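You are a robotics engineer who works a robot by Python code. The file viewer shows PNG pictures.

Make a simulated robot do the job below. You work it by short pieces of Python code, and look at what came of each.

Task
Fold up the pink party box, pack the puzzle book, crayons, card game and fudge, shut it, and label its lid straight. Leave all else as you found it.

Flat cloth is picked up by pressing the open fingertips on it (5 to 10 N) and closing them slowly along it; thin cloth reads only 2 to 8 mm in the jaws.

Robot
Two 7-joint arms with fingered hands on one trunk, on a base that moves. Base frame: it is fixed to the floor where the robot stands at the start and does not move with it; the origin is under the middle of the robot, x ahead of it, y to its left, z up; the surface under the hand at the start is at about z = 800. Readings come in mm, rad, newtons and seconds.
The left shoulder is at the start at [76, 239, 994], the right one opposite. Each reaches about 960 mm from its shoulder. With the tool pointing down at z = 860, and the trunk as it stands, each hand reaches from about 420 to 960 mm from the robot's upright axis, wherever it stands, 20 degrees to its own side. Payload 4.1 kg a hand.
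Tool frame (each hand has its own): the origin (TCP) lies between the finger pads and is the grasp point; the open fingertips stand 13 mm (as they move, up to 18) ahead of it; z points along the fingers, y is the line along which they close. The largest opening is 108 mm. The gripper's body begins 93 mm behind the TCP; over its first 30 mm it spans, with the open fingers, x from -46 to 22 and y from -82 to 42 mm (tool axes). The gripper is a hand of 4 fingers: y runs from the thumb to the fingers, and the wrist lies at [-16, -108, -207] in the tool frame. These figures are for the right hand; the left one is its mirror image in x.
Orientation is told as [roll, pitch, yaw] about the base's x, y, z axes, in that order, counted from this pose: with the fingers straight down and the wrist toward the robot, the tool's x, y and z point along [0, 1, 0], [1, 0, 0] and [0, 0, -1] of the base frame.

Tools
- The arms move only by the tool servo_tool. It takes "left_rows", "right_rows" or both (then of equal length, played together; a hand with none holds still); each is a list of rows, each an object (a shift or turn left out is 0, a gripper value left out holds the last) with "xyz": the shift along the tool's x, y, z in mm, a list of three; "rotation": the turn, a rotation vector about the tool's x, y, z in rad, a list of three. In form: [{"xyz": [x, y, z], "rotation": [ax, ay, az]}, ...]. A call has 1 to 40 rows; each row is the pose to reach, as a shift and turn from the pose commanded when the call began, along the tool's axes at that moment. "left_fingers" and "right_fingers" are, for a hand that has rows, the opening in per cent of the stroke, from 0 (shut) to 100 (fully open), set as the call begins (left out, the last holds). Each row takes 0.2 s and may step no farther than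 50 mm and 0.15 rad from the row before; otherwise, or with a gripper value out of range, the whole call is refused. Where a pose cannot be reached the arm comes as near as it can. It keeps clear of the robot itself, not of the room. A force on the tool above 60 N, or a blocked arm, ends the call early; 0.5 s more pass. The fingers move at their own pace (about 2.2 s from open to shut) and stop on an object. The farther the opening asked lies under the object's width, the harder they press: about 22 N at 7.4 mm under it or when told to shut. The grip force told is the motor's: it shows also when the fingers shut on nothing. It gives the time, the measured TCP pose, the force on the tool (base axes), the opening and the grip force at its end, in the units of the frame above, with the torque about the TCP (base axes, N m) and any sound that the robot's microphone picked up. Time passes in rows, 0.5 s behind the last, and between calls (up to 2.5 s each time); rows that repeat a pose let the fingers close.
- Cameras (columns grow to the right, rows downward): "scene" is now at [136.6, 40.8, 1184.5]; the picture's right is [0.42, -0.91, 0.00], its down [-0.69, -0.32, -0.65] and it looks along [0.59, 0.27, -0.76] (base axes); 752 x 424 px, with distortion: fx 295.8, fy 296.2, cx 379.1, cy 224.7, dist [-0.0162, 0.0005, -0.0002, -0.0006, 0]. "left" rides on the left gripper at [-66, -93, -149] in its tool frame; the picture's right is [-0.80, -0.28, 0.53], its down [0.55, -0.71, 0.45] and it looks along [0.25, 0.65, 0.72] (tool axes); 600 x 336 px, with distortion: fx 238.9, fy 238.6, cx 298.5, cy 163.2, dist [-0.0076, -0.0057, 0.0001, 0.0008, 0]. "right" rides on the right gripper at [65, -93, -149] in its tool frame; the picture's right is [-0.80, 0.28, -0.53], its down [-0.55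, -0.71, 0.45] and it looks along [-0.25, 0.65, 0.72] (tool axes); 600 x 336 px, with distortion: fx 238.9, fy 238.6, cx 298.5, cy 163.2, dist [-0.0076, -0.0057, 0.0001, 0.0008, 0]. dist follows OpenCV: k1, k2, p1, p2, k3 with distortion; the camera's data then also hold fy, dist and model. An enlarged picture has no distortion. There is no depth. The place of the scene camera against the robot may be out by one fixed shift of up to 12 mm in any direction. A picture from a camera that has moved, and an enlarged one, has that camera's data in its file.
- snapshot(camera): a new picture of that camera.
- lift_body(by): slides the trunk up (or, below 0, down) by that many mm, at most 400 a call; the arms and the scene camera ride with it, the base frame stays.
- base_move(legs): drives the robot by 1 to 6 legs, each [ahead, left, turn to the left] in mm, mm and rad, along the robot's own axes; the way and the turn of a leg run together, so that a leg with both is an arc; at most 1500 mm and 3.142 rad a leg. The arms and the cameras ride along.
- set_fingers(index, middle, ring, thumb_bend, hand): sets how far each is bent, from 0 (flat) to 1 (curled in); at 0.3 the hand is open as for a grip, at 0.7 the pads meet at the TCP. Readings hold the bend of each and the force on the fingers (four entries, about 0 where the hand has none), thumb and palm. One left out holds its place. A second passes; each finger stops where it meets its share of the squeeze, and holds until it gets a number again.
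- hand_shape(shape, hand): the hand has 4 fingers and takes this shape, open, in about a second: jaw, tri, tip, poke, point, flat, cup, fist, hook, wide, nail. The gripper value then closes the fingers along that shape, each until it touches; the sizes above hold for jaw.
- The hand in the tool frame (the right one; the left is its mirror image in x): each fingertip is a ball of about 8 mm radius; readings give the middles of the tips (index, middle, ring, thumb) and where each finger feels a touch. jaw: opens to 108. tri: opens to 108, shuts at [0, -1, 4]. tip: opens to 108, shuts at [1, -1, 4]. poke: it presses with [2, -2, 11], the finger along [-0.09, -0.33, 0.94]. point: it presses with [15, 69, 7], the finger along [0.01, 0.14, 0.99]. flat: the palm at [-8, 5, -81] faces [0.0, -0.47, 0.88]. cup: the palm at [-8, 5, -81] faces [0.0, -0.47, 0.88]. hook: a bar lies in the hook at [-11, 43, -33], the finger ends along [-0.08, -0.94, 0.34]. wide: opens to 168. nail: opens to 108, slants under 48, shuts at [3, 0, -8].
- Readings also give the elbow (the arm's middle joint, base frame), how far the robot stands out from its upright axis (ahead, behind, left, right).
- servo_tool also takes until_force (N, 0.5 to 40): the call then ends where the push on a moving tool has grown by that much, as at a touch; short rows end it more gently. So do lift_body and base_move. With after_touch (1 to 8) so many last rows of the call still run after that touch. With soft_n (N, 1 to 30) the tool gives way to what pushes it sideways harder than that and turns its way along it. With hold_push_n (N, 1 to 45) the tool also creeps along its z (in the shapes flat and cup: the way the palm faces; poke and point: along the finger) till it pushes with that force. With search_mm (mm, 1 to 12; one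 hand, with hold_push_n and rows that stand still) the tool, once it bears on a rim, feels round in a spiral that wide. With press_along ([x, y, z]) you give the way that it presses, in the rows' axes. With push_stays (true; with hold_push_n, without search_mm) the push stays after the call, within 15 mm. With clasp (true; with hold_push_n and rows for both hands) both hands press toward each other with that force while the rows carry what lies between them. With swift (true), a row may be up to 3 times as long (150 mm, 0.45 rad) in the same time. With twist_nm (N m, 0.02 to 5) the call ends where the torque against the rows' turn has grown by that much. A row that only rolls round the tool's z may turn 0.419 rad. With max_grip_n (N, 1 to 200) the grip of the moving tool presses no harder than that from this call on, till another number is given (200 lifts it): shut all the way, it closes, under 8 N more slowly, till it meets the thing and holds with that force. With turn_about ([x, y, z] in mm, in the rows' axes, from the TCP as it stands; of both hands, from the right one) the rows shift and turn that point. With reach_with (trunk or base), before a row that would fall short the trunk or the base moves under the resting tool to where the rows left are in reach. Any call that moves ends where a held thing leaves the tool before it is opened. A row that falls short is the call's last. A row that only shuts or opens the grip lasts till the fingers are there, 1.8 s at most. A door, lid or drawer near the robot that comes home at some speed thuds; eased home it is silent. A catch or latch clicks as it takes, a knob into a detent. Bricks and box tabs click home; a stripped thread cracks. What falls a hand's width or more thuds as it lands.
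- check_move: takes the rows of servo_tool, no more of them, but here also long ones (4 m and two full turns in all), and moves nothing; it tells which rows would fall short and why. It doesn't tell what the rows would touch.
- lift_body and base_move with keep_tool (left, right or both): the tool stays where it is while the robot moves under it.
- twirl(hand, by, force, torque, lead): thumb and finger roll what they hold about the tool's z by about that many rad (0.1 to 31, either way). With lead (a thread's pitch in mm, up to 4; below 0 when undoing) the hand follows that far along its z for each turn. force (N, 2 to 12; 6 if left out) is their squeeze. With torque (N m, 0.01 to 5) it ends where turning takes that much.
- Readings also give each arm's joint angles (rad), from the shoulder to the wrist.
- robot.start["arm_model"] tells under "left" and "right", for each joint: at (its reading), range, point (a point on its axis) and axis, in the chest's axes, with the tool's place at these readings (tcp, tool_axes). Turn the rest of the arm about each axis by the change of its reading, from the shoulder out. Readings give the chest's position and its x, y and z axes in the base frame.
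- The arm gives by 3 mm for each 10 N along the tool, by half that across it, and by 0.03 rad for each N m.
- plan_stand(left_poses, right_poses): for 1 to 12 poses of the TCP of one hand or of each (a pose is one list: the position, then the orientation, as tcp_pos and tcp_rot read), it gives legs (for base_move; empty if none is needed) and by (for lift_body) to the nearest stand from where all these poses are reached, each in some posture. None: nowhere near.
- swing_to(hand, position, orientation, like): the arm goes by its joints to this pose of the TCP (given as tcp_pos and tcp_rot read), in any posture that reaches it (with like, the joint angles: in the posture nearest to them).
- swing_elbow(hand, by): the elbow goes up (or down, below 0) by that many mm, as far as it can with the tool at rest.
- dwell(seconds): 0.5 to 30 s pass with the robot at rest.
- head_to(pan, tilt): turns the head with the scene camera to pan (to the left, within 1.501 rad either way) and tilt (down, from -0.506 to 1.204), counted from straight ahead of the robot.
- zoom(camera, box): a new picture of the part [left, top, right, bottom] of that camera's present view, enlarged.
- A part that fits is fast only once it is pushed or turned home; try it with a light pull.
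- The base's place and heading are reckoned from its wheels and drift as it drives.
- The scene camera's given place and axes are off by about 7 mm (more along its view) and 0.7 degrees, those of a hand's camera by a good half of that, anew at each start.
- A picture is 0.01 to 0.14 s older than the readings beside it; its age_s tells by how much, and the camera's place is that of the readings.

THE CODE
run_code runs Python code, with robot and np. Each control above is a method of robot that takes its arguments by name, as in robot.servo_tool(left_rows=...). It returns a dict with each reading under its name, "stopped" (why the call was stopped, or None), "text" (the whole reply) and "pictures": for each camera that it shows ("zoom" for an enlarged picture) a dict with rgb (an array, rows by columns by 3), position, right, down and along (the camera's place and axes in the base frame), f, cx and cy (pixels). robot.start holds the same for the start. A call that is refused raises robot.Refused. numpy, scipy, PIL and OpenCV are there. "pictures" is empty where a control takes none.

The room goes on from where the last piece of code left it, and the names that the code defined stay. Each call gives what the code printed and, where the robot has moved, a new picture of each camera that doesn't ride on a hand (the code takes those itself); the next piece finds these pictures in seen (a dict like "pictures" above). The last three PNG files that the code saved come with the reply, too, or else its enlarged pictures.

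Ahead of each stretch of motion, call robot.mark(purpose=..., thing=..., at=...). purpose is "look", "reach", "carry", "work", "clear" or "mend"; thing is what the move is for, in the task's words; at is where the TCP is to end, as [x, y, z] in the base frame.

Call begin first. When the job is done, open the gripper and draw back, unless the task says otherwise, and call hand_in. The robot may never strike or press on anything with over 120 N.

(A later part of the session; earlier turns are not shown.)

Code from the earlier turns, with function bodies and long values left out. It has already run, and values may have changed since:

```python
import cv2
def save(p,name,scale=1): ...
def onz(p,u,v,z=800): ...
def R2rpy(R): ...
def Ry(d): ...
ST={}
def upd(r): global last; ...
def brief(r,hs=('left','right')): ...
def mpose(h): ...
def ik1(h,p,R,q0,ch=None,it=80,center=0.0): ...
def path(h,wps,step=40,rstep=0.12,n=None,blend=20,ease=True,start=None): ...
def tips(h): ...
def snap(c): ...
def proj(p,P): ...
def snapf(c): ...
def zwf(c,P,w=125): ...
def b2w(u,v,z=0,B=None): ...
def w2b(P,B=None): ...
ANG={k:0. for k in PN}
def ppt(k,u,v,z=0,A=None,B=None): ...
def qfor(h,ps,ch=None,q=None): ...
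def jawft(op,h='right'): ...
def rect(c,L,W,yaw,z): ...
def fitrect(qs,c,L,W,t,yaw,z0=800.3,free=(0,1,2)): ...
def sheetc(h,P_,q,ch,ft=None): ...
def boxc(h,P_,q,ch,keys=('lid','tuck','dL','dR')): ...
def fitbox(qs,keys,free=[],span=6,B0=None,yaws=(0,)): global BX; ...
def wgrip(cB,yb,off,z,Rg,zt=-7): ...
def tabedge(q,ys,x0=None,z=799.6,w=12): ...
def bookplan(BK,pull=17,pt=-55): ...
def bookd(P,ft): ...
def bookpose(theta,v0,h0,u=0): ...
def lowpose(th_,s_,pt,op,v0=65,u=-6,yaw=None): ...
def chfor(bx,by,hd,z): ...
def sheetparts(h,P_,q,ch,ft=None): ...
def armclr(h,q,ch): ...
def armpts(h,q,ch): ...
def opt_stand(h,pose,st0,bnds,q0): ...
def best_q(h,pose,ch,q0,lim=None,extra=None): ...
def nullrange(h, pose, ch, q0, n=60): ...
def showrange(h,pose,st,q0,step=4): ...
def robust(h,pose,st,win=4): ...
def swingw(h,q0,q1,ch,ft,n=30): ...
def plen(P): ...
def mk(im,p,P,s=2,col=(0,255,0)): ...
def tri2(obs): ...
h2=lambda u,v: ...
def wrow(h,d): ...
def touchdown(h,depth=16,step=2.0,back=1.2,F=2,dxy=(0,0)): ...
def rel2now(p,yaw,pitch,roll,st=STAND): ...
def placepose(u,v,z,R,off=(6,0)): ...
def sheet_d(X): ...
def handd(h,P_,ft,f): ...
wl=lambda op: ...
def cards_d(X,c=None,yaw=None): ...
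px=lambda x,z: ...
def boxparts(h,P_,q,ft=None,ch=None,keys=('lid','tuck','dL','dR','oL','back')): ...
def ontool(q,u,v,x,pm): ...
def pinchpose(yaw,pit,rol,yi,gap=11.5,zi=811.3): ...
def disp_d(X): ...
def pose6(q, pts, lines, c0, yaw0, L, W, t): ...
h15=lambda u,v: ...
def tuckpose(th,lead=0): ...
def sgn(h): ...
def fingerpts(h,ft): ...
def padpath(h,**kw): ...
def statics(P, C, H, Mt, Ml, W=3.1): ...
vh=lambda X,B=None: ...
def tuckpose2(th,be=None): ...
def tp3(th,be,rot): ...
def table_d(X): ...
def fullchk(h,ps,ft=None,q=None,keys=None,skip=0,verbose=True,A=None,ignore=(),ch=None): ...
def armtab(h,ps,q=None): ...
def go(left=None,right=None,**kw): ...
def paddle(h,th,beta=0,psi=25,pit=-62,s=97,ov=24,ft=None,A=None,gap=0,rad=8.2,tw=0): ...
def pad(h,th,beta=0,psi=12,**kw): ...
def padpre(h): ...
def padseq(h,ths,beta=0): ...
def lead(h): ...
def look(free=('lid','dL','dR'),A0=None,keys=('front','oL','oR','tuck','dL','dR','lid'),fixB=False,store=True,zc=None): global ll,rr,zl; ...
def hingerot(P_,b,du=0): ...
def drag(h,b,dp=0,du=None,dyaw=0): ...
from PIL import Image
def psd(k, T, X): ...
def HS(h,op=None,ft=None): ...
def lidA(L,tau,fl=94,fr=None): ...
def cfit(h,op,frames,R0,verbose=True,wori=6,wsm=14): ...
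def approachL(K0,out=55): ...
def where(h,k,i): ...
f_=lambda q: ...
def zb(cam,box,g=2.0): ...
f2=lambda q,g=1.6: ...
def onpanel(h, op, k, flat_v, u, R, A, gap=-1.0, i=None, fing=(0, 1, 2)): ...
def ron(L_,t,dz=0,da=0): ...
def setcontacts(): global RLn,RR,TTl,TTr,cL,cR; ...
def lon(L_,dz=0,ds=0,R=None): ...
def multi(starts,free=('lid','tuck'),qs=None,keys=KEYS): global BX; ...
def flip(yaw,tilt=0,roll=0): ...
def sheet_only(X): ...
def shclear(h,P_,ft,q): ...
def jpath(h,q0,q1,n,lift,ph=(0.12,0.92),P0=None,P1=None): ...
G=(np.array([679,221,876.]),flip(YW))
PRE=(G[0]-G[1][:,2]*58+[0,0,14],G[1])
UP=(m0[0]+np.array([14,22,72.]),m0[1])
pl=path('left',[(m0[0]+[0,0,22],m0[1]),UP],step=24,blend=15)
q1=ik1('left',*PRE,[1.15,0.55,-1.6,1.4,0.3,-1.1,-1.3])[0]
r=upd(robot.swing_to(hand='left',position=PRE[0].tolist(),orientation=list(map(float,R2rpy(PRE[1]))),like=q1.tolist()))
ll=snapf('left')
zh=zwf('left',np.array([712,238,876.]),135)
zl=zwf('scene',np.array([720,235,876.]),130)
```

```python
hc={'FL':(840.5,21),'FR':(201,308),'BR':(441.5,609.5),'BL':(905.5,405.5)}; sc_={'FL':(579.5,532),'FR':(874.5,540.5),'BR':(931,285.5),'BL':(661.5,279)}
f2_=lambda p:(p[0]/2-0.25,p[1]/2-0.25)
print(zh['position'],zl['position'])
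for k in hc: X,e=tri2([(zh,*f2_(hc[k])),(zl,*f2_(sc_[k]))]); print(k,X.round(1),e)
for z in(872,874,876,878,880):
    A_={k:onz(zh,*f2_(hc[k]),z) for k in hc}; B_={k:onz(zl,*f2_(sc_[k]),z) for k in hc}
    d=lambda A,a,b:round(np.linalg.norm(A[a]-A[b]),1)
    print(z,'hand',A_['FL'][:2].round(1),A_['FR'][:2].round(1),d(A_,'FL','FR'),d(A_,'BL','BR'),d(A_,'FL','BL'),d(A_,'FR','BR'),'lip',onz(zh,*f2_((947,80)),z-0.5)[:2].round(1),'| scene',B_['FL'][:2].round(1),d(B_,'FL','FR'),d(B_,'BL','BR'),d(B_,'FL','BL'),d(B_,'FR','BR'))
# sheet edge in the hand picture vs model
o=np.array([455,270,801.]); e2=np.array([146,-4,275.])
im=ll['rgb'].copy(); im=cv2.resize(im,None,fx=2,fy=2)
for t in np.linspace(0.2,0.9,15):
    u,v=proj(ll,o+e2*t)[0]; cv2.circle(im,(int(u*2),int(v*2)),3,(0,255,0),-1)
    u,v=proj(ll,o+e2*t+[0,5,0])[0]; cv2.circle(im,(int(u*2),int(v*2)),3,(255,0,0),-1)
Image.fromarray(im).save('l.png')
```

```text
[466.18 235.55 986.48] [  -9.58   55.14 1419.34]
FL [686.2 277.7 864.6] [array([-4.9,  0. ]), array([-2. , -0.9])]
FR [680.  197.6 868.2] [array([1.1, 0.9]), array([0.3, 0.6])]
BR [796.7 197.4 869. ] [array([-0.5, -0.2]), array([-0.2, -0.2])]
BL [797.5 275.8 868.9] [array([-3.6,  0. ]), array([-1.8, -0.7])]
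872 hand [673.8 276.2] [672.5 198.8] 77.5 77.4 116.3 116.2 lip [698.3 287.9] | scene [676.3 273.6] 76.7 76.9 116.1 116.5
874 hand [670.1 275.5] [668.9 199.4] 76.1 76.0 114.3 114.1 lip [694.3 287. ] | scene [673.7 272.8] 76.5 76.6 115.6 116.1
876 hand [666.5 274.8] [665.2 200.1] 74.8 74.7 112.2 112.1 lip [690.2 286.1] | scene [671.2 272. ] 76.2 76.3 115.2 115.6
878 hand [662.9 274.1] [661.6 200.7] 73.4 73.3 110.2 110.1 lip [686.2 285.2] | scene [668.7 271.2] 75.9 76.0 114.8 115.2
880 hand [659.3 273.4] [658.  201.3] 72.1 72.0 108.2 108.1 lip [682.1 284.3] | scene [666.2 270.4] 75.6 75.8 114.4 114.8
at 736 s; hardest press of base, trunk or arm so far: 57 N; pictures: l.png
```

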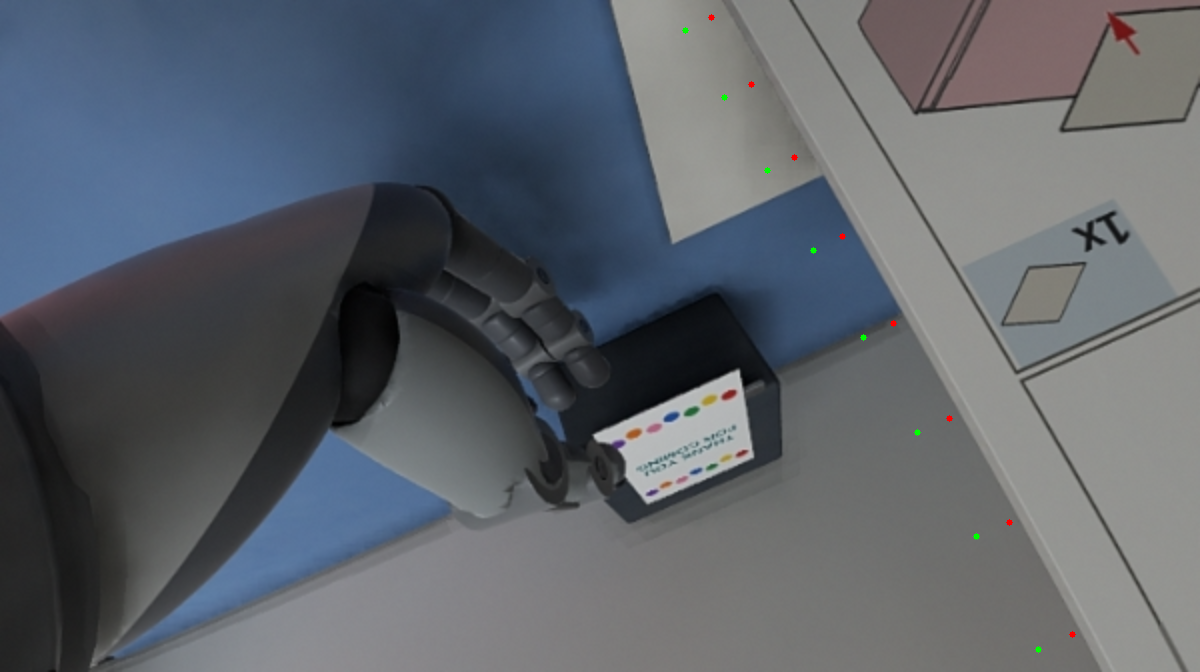

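```python
tp=tips('left'); zt=zwf('left',mpose('left')[0],150); im=cv2.resize(np.clip(zt['rgb']*1.8,0,255).astype(np.uint8),None,fx=2,fy=2)
for t in tp:
    u,v=proj(zt,t)[0]; rad=zt['f']*8/np.linalg.norm(t-np.array(zt['position'])); cv2.circle(im,(int(u*2),int(v*2)),int(rad*2),(0,255,0),1)
Image.fromarray(im).save('zh.png')
YW=14; G=(np.array([677.5,224,873.3]),flip(YW))
pl=path('left',[(G[0]-G[1][:,2]*30,G[1]),G],step=14,blend=12)
fullchk('left',pl); print([shclear('left',p,None,k[0]) for p,k in zip(pl,qfor('left',pl))]); print((G[0]+jawft(0,'left')@G[1].T).round(1)); print(ST['left_bend'])
```

```text
left 6 err 0.002 mg 0.76 [(8, 'room', 'thumb_tip', 4), (27, 'table', 'ring', 3), (53, 'oL', 'fore', 4), (56, 'back', 'fore', 4), (59, 'iL', 'fore', 4)] q [ 1.14  0.55 -1.59  1.3   0.28 -1.05 -1.32]
[(62, 'cam'), (51, 'cam'), (39, 'cam'), (27, 'cam'), (18, 'cam'), (11, 'cam')]
[[679.2 233.7 865.3]
 [683.8 215.3 865.3]
 [684.3 196.8 865.3]
 [680.2 225.7 882.3]]
[0.62, 0.61, 0.61, 0.62]
at 736 s; hardest press of base, trunk or arm so far: 57 N; pictures: zh.png
```

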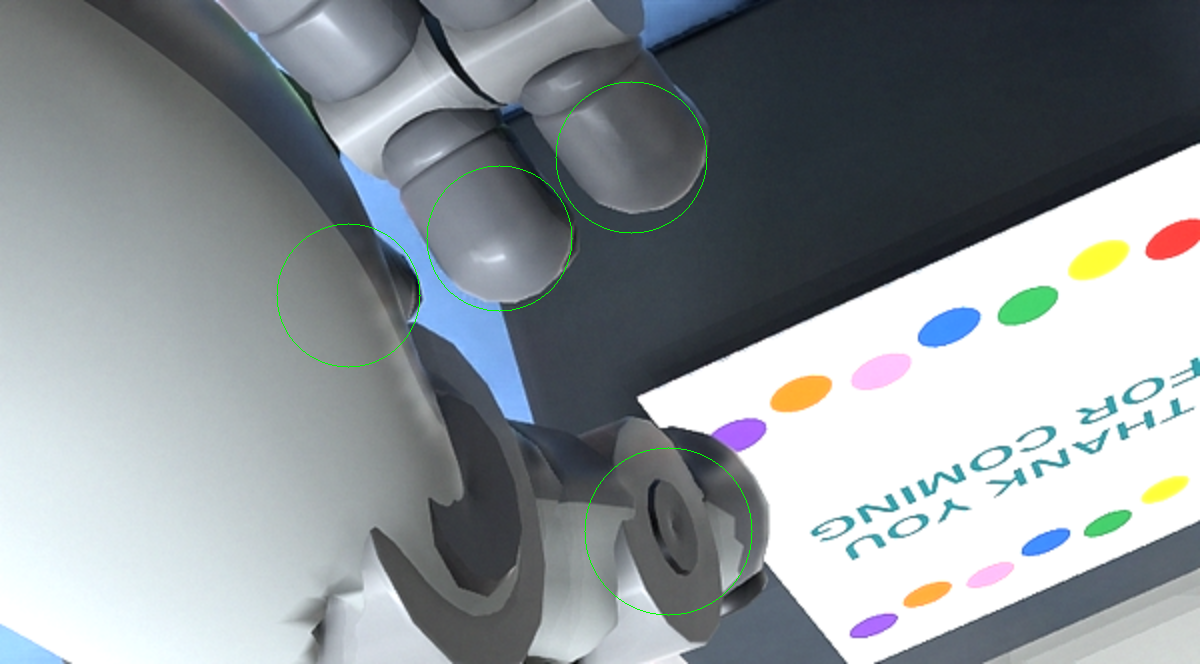

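```python
robot.mark(purpose='reach',thing='label',at=G[0].round().tolist())
pl=path('left',[(G[0]-G[1][:,2]*32,G[1]),G],step=13,blend=10)
r=go(left=pl)
ll=snapf('left'); zh=zwf('left',np.array([705,236,874.]),200); zl=zwf('scene',np.array([640,250,900.]),130)
Image.fromarray(zl['rgb']).resize((1128,int(zl['rgb'].shape[0]*1128/zl['rgb'].shape[1]))).save('z.png')
im=cv2.resize(np.clip(zh['rgb']*1.3,0,255).astype(np.uint8),None,fx=2,fy=2)
LC=np.array([[670.1,275.5,874],[668.9,199.4,874],[783,197.6,874],[784.3,273.7,874]])
cv2.polylines(im,[(proj(zh,LC)*2).astype(np.int32)],True,(0,255,0),1); Image.fromarray(im).save('zh.png'); print(tips('left').round(1))
```

```text
t=737.9 stopped=None
 left: p=[679.1 224.  870.4] rpy=[-39.   89.8 155.3] F=[-0.4, -0.5, 0.8] M=[0.02, 0.0, 0.01] w=23.0 g=0.0 ff=[0.1, 0.0, 0.0, 0.0, 0.0, 0.0]
[[681.3 232.5 851.7]
 [685.8 215.4 850.6]
 [686.  197.6 848.7]
 [682.4 223.4 890.6]]
at 738 s; hardest press of base, trunk or arm so far: 57 N; pictures: scene, z.png, zh.png
```

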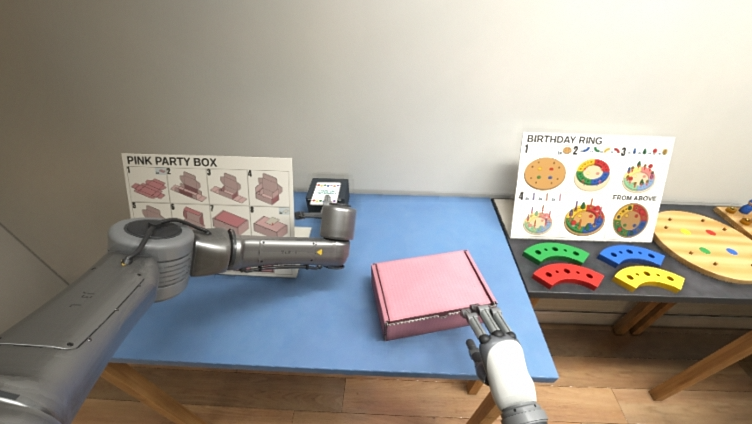

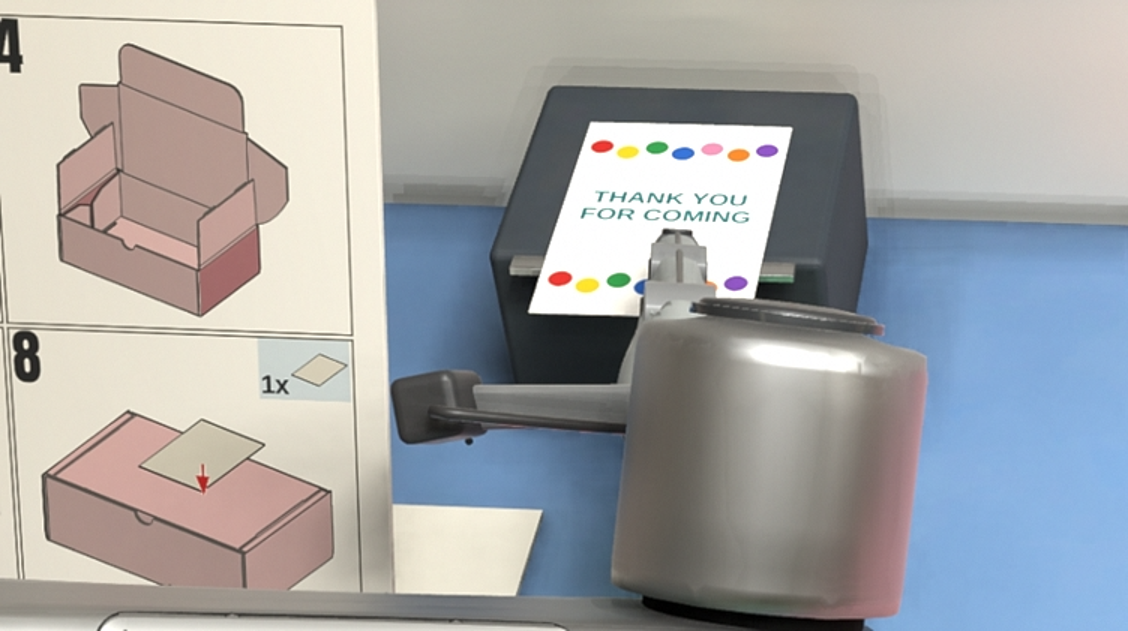

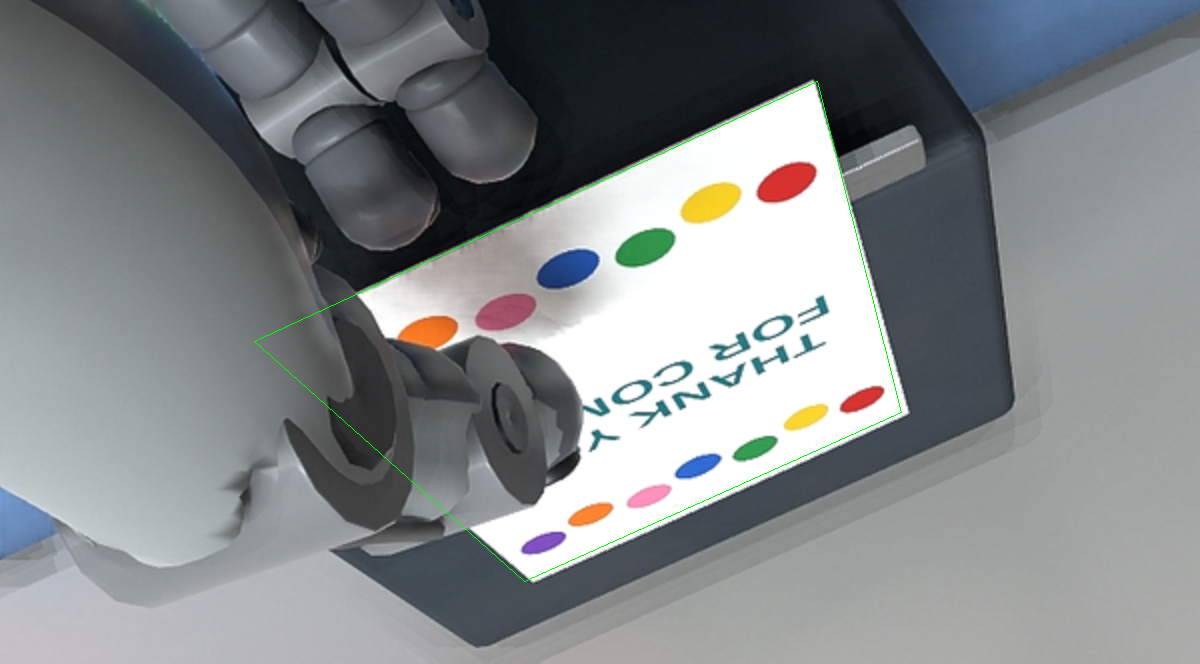

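```python
q=robot.snapshot(camera='left'); print({k:q[k] for k in q if k.startswith('left_tcp')})
```

```text
{}
at 738 s; hardest press of base, trunk or arm so far: 57 N; pictures: none, as the robot has not moved
```

```python
p,R=mpose('left'); q=snap('left'); Rcam=np.array([q['right'],q['down'],q['along']]).T
Rtc=np.array([[-0.80,-0.28,0.53],[0.55,-0.71,0.45],[0.25,0.65,0.72]]).T
print(np.array(q['position']),p+R@[-66,-93,-149], R.T@(np.array(q['position'])-p))
print(np.array([466.18,235.55,986.48])-np.array([622.8,206.3,891.2]), flip(15).T@(np.array([466.18,235.55,986.48])-np.array([622.8,206.3,891.2])))
print(ST['chest position'])
```

```text
[519.  250.5 964.4] [518.74 251.03 964.  ] [ -65.42  -93.41 -148.88]
[-156.62   29.25   95.28] [ -68.79  -95.28 -143.71]
[-159.4, 42.4, 1210.9]
at 738 s; hardest press of base, trunk or arm so far: 57 N; pictures: none, as the robot has not moved
```

```python
robot.mark(purpose='reach',thing='label',at=[678,224,873])
r=go(left=[(np.array([677.8,224,873.3]),G[1])]*2,lf=9,max_grip_n=12)
print(tips('left').round(1),ST['left_bend'])
zc_=(tips('left')[:2,2].mean()+tips('left')[3,2])/2; print(zc_)
assert abs(zc_-873.7)<2.5
r=upd(robot.set_fingers(hand='left',index=0.73,middle=0.73,thumb_bend=0.73)); brief(r,['left']); print(tips('left').round(1),ST['left_bend'],ST['left_fingertips'])
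zh=zwf('left',np.array([705,236,874.]),200)
im=cv2.resize(np.clip(zh['rgb']*1.1,0,255).astype(np.uint8),None,fx=2,fy=2)
cv2.polylines(im,[(proj(zh,LC)*2).astype(np.int32)],True,(0,255,0),1); Image.fromarray(im).save('zh.png')
```

```text
t=738.8 stopped=None
 left: p=[678.3 223.8 876.4] rpy=[-170.9   89.7   22.9] F=[-0.7, 0.6, 0.9] M=[0.01, -0.02, 0.01] w=10.1 g=0.1 ff=[0.0, 0.0, 0.1, 0.0, 0.0, 0.0]
[[680.3 232.6 863.9]
 [684.8 215.5 863.4]
 [685.1 197.4 861.1]
 [680.7 224.7 888.9]] [0.66, 0.66, 0.65, 0.67]
876.2941087420515
Traceback (most recent call last):
  File "code382", line 5, in <module>
    assert abs(zc_-873.7)<2.5
           ^^^^^^^^^^^^^^^^^^
AssertionError
at 739 s; hardest press of base, trunk or arm so far: 57 N; pictures: scene
```

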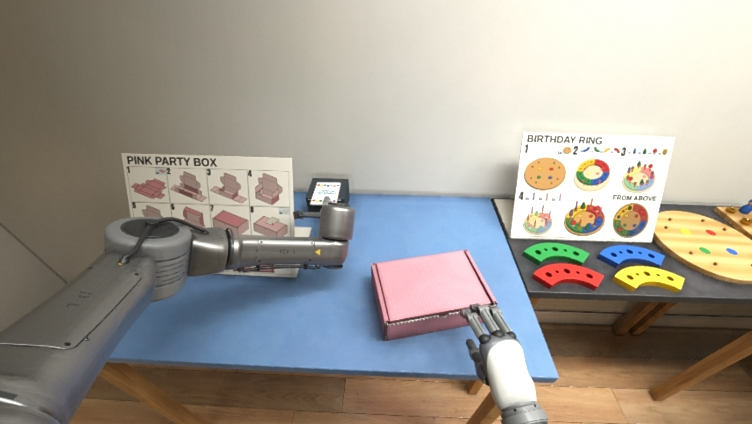

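```python
r=upd(robot.set_fingers(hand='left',index=0.73,middle=0.73,thumb_bend=0.735)); brief(r,['left']); print(tips('left').round(1),ST['left_bend'],ST['left_fingertips'])
zh=zwf('left',np.array([705,236,874.]),200)
im=cv2.resize(np.clip(zh['rgb']*1.1,0,255).astype(np.uint8),None,fx=2,fy=2)
cv2.polylines(im,[(proj(zh,LC)*2).astype(np.int32)],True,(0,255,0),1); Image.fromarray(im).save('zh.png')
```

```text
t=740.0 stopped=None
 left: p=[677.5 223.5 876.4] rpy=[-177.6   89.7   16.3] F=[1.3, 0.1, 2.7] M=[-0.06, 0.03, -0.01] w=0.2 g=11.3 ff=[4.0, 5.6, 0.1, 0.0, 12.7, 0.0]
  >left_mean force: [0.72, 0.13, 1.21]
  >left_touch: [[-8.3, 1.7, 2.3], [4.5, -3.6, 7.5], -, [0.9, -1.5, 0.7]]
  >right_mean force: [-0.13, -0.01, -0.21]
[[677.3 231.8 869.4]
 [679.4 213.6 875.9]
 [684.6 196.9 862.8]
 [679.1 225.4 882.5]] [0.71, 0.73, 0.66, 0.71] [[-8.1, 7.0, 1.8], [10.1, 0.5, -0.6], [27.5, 13.6, 0.4], [-1.5, -6.1, 2.0]]
at 740 s; hardest press of base, trunk or arm so far: 57 N; pictures: scene, zh.png
```

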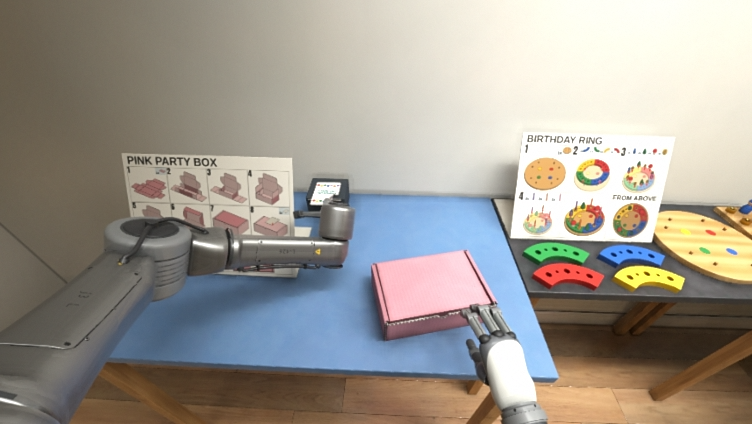

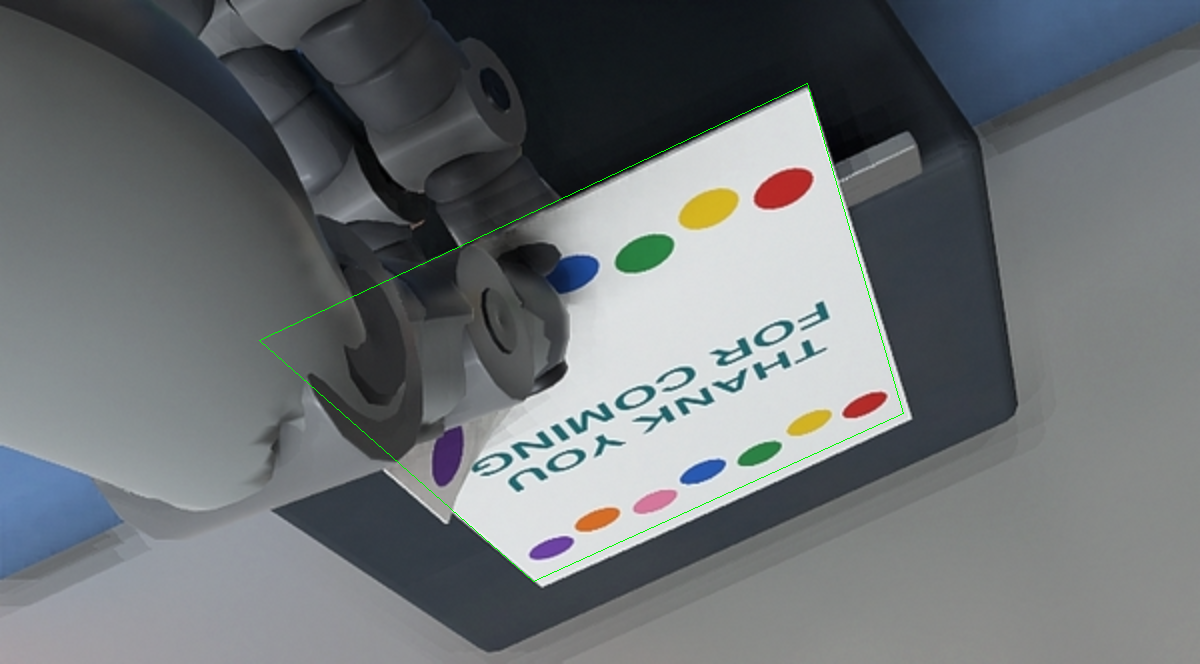

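```python
zl=zwf('scene',np.array([710,235,880.]),90); zh2=zwf('left',np.array([685,222,878.]),130)
Image.fromarray(zl['rgb']).resize((1128,int(zl['rgb'].shape[0]*1128/zl['rgb'].shape[1]))).save('z.png')
Image.fromarray(np.clip(zh2['rgb']*1.3,0,255).astype(np.uint8)).resize((1200,int(zh2['rgb'].shape[0]*2))).save('zh.png'); print(r['text'])
```

```text
time: 740.0
left_tcp_pos: [677.5, 223.5, 876.4]
left_tcp_rot: [-3.1, 1.566, 0.285]
left_contact_force: [1.3, 0.1, 2.7]
left_mean force: [0.72, 0.13, 1.21]
left_moment: [-0.06, 0.03, -0.01]
left_width: 0.2
left_finger_force: 11.3
left_shape: fingers
left_bend: [0.71, 0.73, 0.66, 0.71]
left_finger forces: [4.0, 5.6, 0.1, 0.0, 12.7, 0.0]
left_fingertips: [[-8.1, 7.0, 1.8], [10.1, 0.5, -0.6], [27.5, 13.6, 0.4], [-1.5, -6.1, 2.0]]
left_touch: [[-8.3, 1.7, 2.3], [4.5, -3.6, 7.5], -, [0.9, -1.5, 0.7]]
left_joint angles: [1.147, 0.555, -1.583, 1.321, 0.276, -1.066, -1.321]
left_elbow: [261.2, 398.9, 1092.6]
right_tcp_pos: [281.0, -115.0, 890.6]
right_tcp_rot: [-0.004, -1.008, 0.195]
right_contact_force: [-0.4, 0.4, 0.4]
right_mean force: [-0.13, -0.01, -0.21]
right_moment: [0.01, 0.01, 0.01]
right_width: 47.9
right_finger_force: 0.1
right_shape: jaw
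right_bend: [0.52, 0.52, 0.52, 0.53]
right_finger forces: [0.0, 0.1, 0.0, 0.0, 0.1, 0.0]
right_fingertips: [[9.3, 32.0, 4.2], [-9.6, 32.6, 4.3], [-27.3, 33.8, 0.1], [-3.2, -31.8, 3.0]]
right_joint angles: [0.307, 1.011, -1.471, 2.18, -1.351, -1.342, 1.969]
right_elbow: [24.5, -495.8, 997.1]
trunk travel left (down, up): [-717.0, 223.0]
robot x, y, heading: [-164.8, 44.2, 0.024]
stands out: [864.0, 289.0, 425.0, 611.0]
chest position: [-160.0, 42.9, 1209.8]
chest axes: [[0.9997, 0.0241, -0.0034], [-0.0241, 0.9997, 0.0008], [0.0034, -0.0007, 1.0]]
head pan, tilt: [0.002, 0.723]
hardest press of base, trunk or arm so far: 57 N
stops so far: 2, the hardest at 63 N
at 740 s; hardest press of base, trunk or arm so far: 57 N; pictures: z.png, zh.png
```

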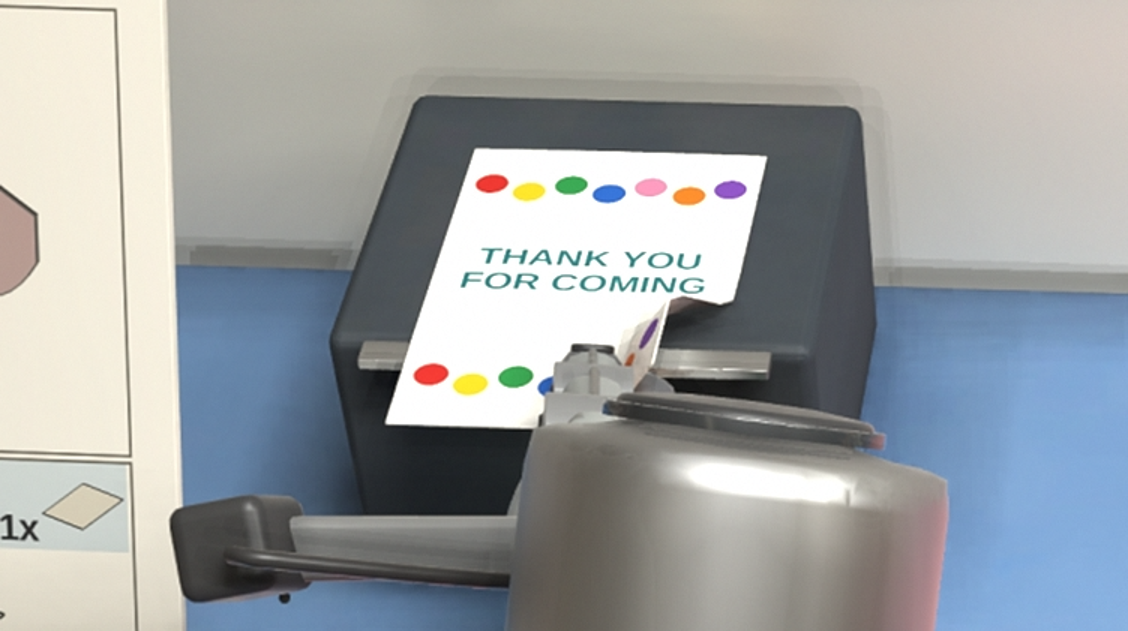

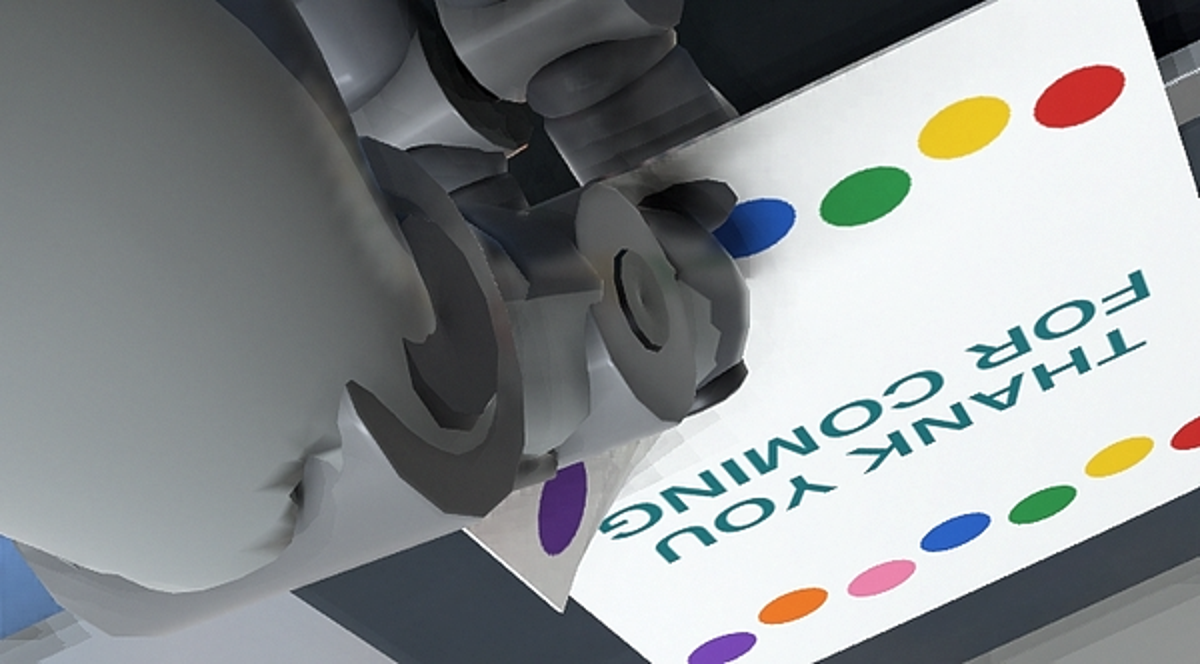

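```python
robot.mark(purpose='mend',thing='label, ease the pinch that bent its corner',at=[678,224,876])
r=upd(robot.set_fingers(hand='left',index=0.72,middle=0.69,thumb_bend=0.72)); brief(r,['left']); print(tips('left').round(1),ST['left_bend'],ST['left_fingertips'])
def lablook(c=None):
    global zl,zh2
    c=tips('left')[3]+mpose('left')[1][:,2]*30 if c is None else c
    zl=zwf('scene',c,110); zh2=zwf('left',c,220)
    Image.fromarray(zl['rgb']).resize((1128,int(zl['rgb'].shape[0]*1128/zl['rgb'].shape[1]))).save('z.png')
    Image.fromarray(np.clip(zh2['rgb']*1.15,0,255).astype(np.uint8)).resize((1200,int(zh2['rgb'].shape[0]*2))).save('zh.png')
lablook()
```

```text
t=740.9 stopped=None
 left: p=[677.  223.6 874.6] rpy=[-179.4   89.8   14.4] F=[-0.5, 0.3, 0.7] M=[-0.01, 0.0, 0.0] w=0.2 g=3.0 ff=[3.1, 0.0, 0.0, 0.1, 3.1, 0.1]
  >left_mean force: [-0.06, 0.2, 1.01]
  >left_touch: [[-8.5, -1.1, 3.2], -, -, [-0.9, -1.3, 2.7]]
  >right_mean force: [-0.12, 0.1, -0.03]
[[677.4 232.  870. ]
 [683.5 214.5 867.3]
 [684.  197.  861. ]
 [679.6 225.4 882.8]] [0.71, 0.7, 0.66, 0.7] [[-8.1, 4.6, 2.4], [10.4, 7.3, 4.1], [27.5, 13.6, 0.4], [-1.1, -8.2, 3.0]]
at 741 s; hardest press of base, trunk or arm so far: 57 N; pictures: scene, z.png, zh.png
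```

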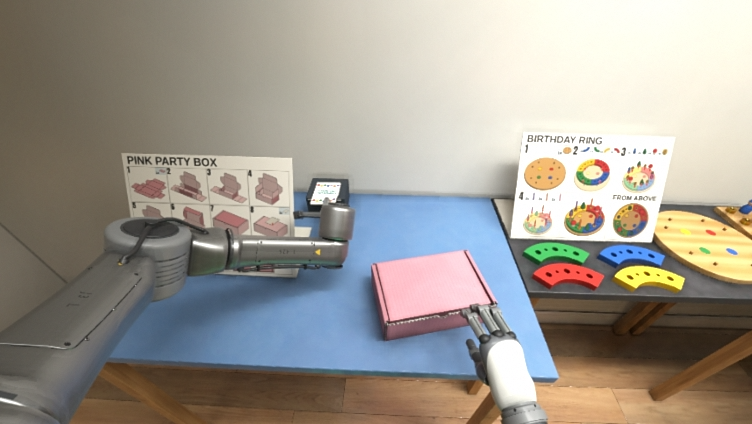

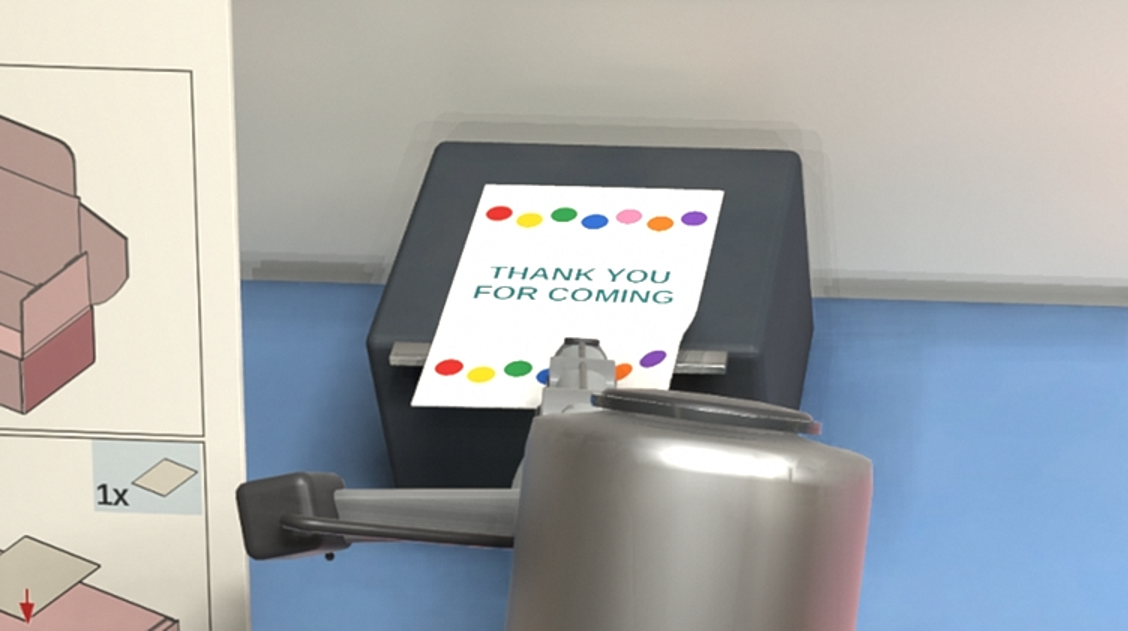

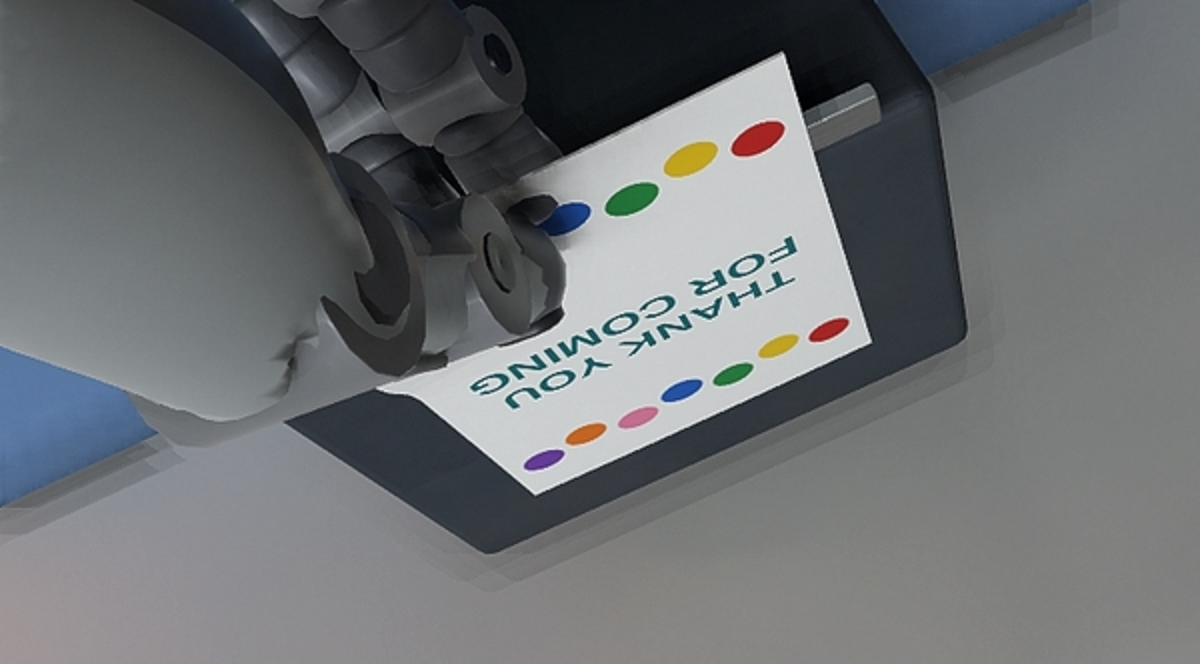

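```python
m0=mpose('left'); PK0=m0
def peelpose(dx,dz,tilt): return (PK0[0]+[dx,0,dz],Ry(tilt)@PK0[1])
pl=[peelpose(0.2,2.5,0.5),peelpose(0.7,6,1.5),peelpose(1.5,10,3),peelpose(2.5,14,4.5)]
print([shclear('left',p,None,k[0]) for p,k in zip(pl,qfor('left',pl))])
robot.mark(purpose='work',thing='label, peel it from the dispenser',at=pl[-1][0].round().tolist())
r=go(left=pl,okstop=True); print(ST['left_fingertips']); lablook()
```

```text
[(12, 'cam'), (13, 'cam'), (14, 'cam'), (14, 'cam')]
t=742.2 stopped=None
 left: p=[680.1 224.3 888.8] rpy=[-15.8  85.5 177.9] F=[0.8, 2.5, -3.5] M=[0.07, 0.1, -0.03] w=0.2 g=3.0 ff=[1.9, 0.0, 3.4, 0.0, 1.1, 0.0]
  >left_touch: [[-6.7, -1.3, 2.9], -, [30.6, 15.6, 9.8], [-0.5, -2.4, 2.7]]
[[-7.3, 5.5, 1.9], [10.4, 7.3, 4.1], [26.5, 17.0, 1.2], [-1.4, -9.4, 3.8]]
at 742 s; hardest press of base, trunk or arm so far: 57 N; pictures: scene, z.png, zh.png
```

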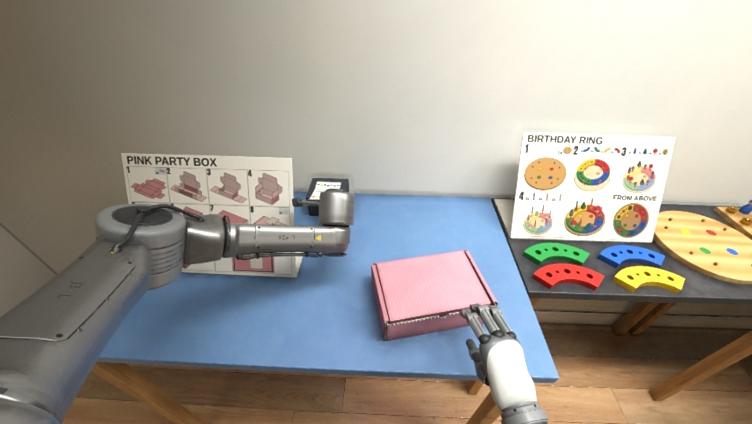

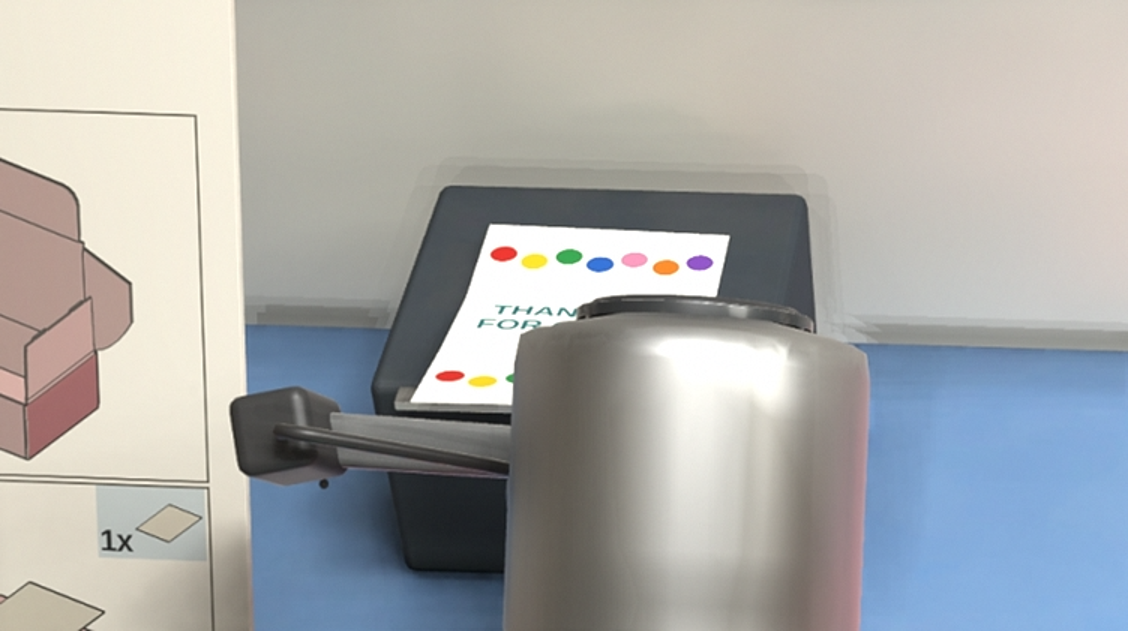

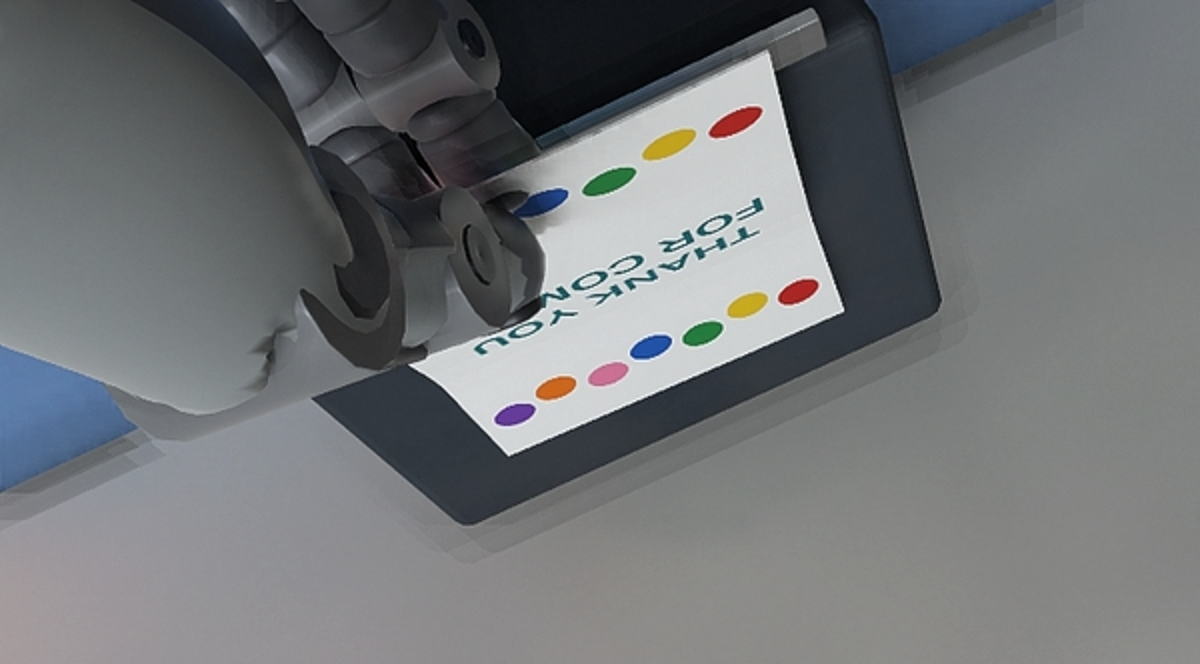

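```python
pl=[peelpose(-1,13,5),peelpose(-1.8,15.5,6),peelpose(-1.5,20,7.5),peelpose(-0.5,25,9.5),peelpose(1,30,11.5),peelpose(2.5,34,13)]
print([shclear('left',p,None,k[0]) for p,k in zip(pl,qfor('left',pl))])
robot.mark(purpose='work',thing='label, peel it from the dispenser',at=pl[-1][0].round().tolist())
r=go(left=pl,okstop=True); print(ST['left_fingertips']); lablook()
```

```text
[(17, 'cam'), (18, 'cam'), (19, 'cam'), (19, 'cam'), (19, 'cam'), (18, 'cam')]
t=743.5 stopped=stopped in row 5 (left hand): the held thing left the tool; the commanded pose is now the measured one
 left: p=[674.6 222.  894.1] rpy=[ -13.1   82.8 -179.1] F=[-0.1, 0.5, -0.2] M=[-0.01, 0.02, -0.01] w=0.2 g=1.3 ff=[1.4, 0.0, 0.1, 0.0, 1.2, 0.1]
  >left_touch: [[-5.1, -3.5, 2.6], -, -, [-2.9, -3.7, 3.2]]
[[-6.6, 2.0, 2.0], [10.4, 7.3, 4.1], [26.9, 11.5, -0.1], [-1.2, -11.3, 4.0]]
at 743 s; hardest press of base, trunk or arm so far: 57 N; pictures: scene, z.png, zh.png
```

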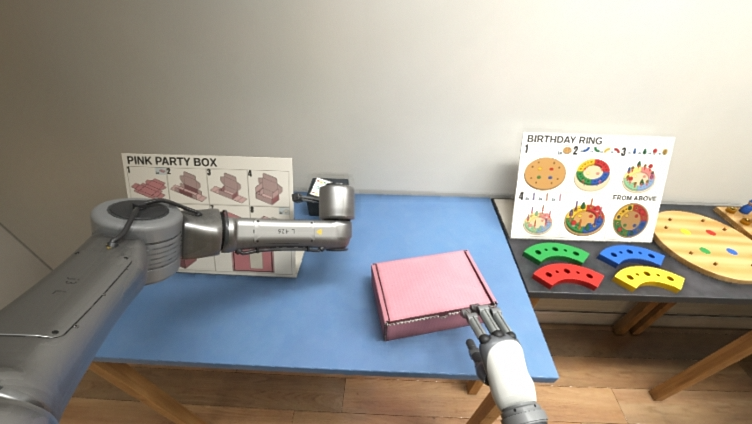

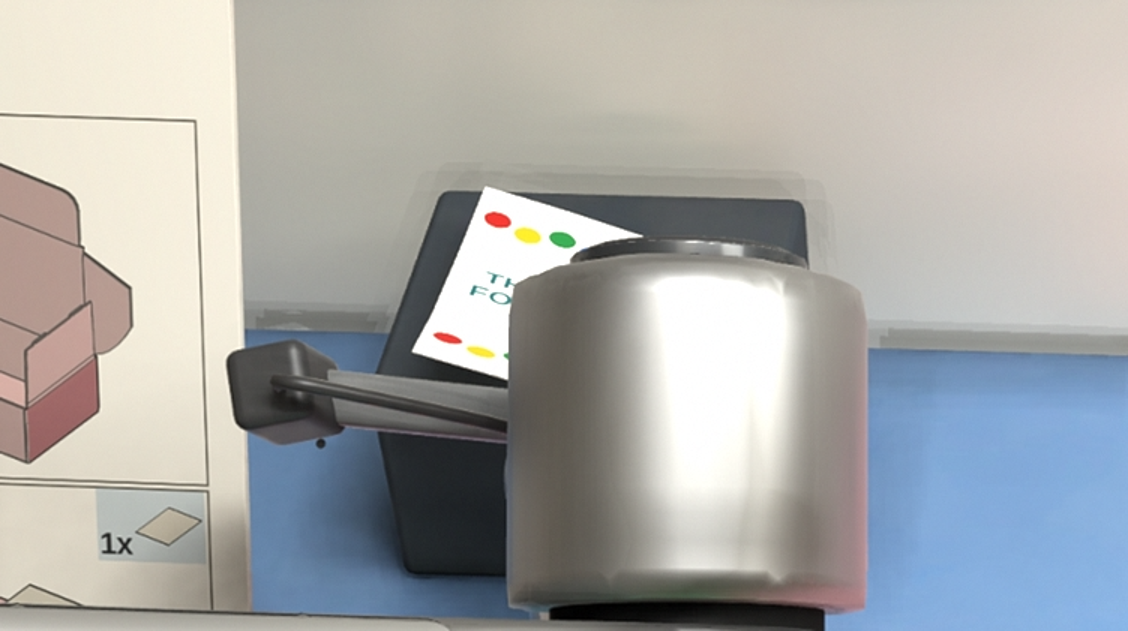

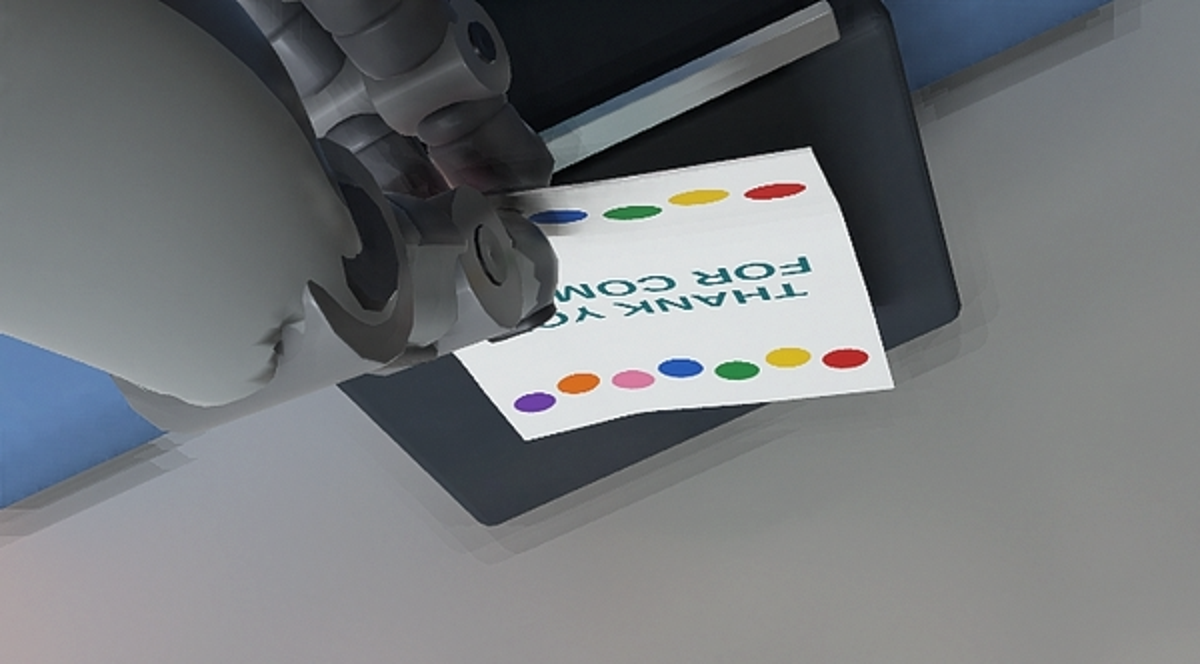

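```python
robot.mark(purpose='mend',thing='label, firm the pinch',at=mpose('left')[0].round().tolist())
r=upd(robot.set_fingers(hand='left',index=0.72,thumb_bend=0.72)); brief(r,['left']); print(ST['left_bend'],ST['left_fingertips'])
lablook()
```

```text
t=744.4 stopped=None
 left: p=[674.4 222.1 894.1] rpy=[ -13.1   82.9 -179.2] F=[-0.1, 0.0, -0.8] M=[-0.02, -0.03, 0.0] w=0.2 g=5.7 ff=[3.7, 1.4, 0.0, 0.0, 6.5, 0.0]
  >left_mean force: [0.31, -0.19, -0.39]
  >left_touch: [[-7.3, 4.1, 1.8], [4.7, 2.8, 4.1], -, [-4.4, 5.8, 2.3]]
  >right_mean force: [0.27, -0.41, 0.04]
[0.69, 0.7, 0.67, 0.73] [[-9.6, 9.4, 3.8], [8.6, 7.6, 4.1], [26.9, 11.5, -0.1], [-3.1, -0.1, -0.2]]
at 744 s; hardest press of base, trunk or arm so far: 57 N; pictures: scene, z.png, zh.png
```

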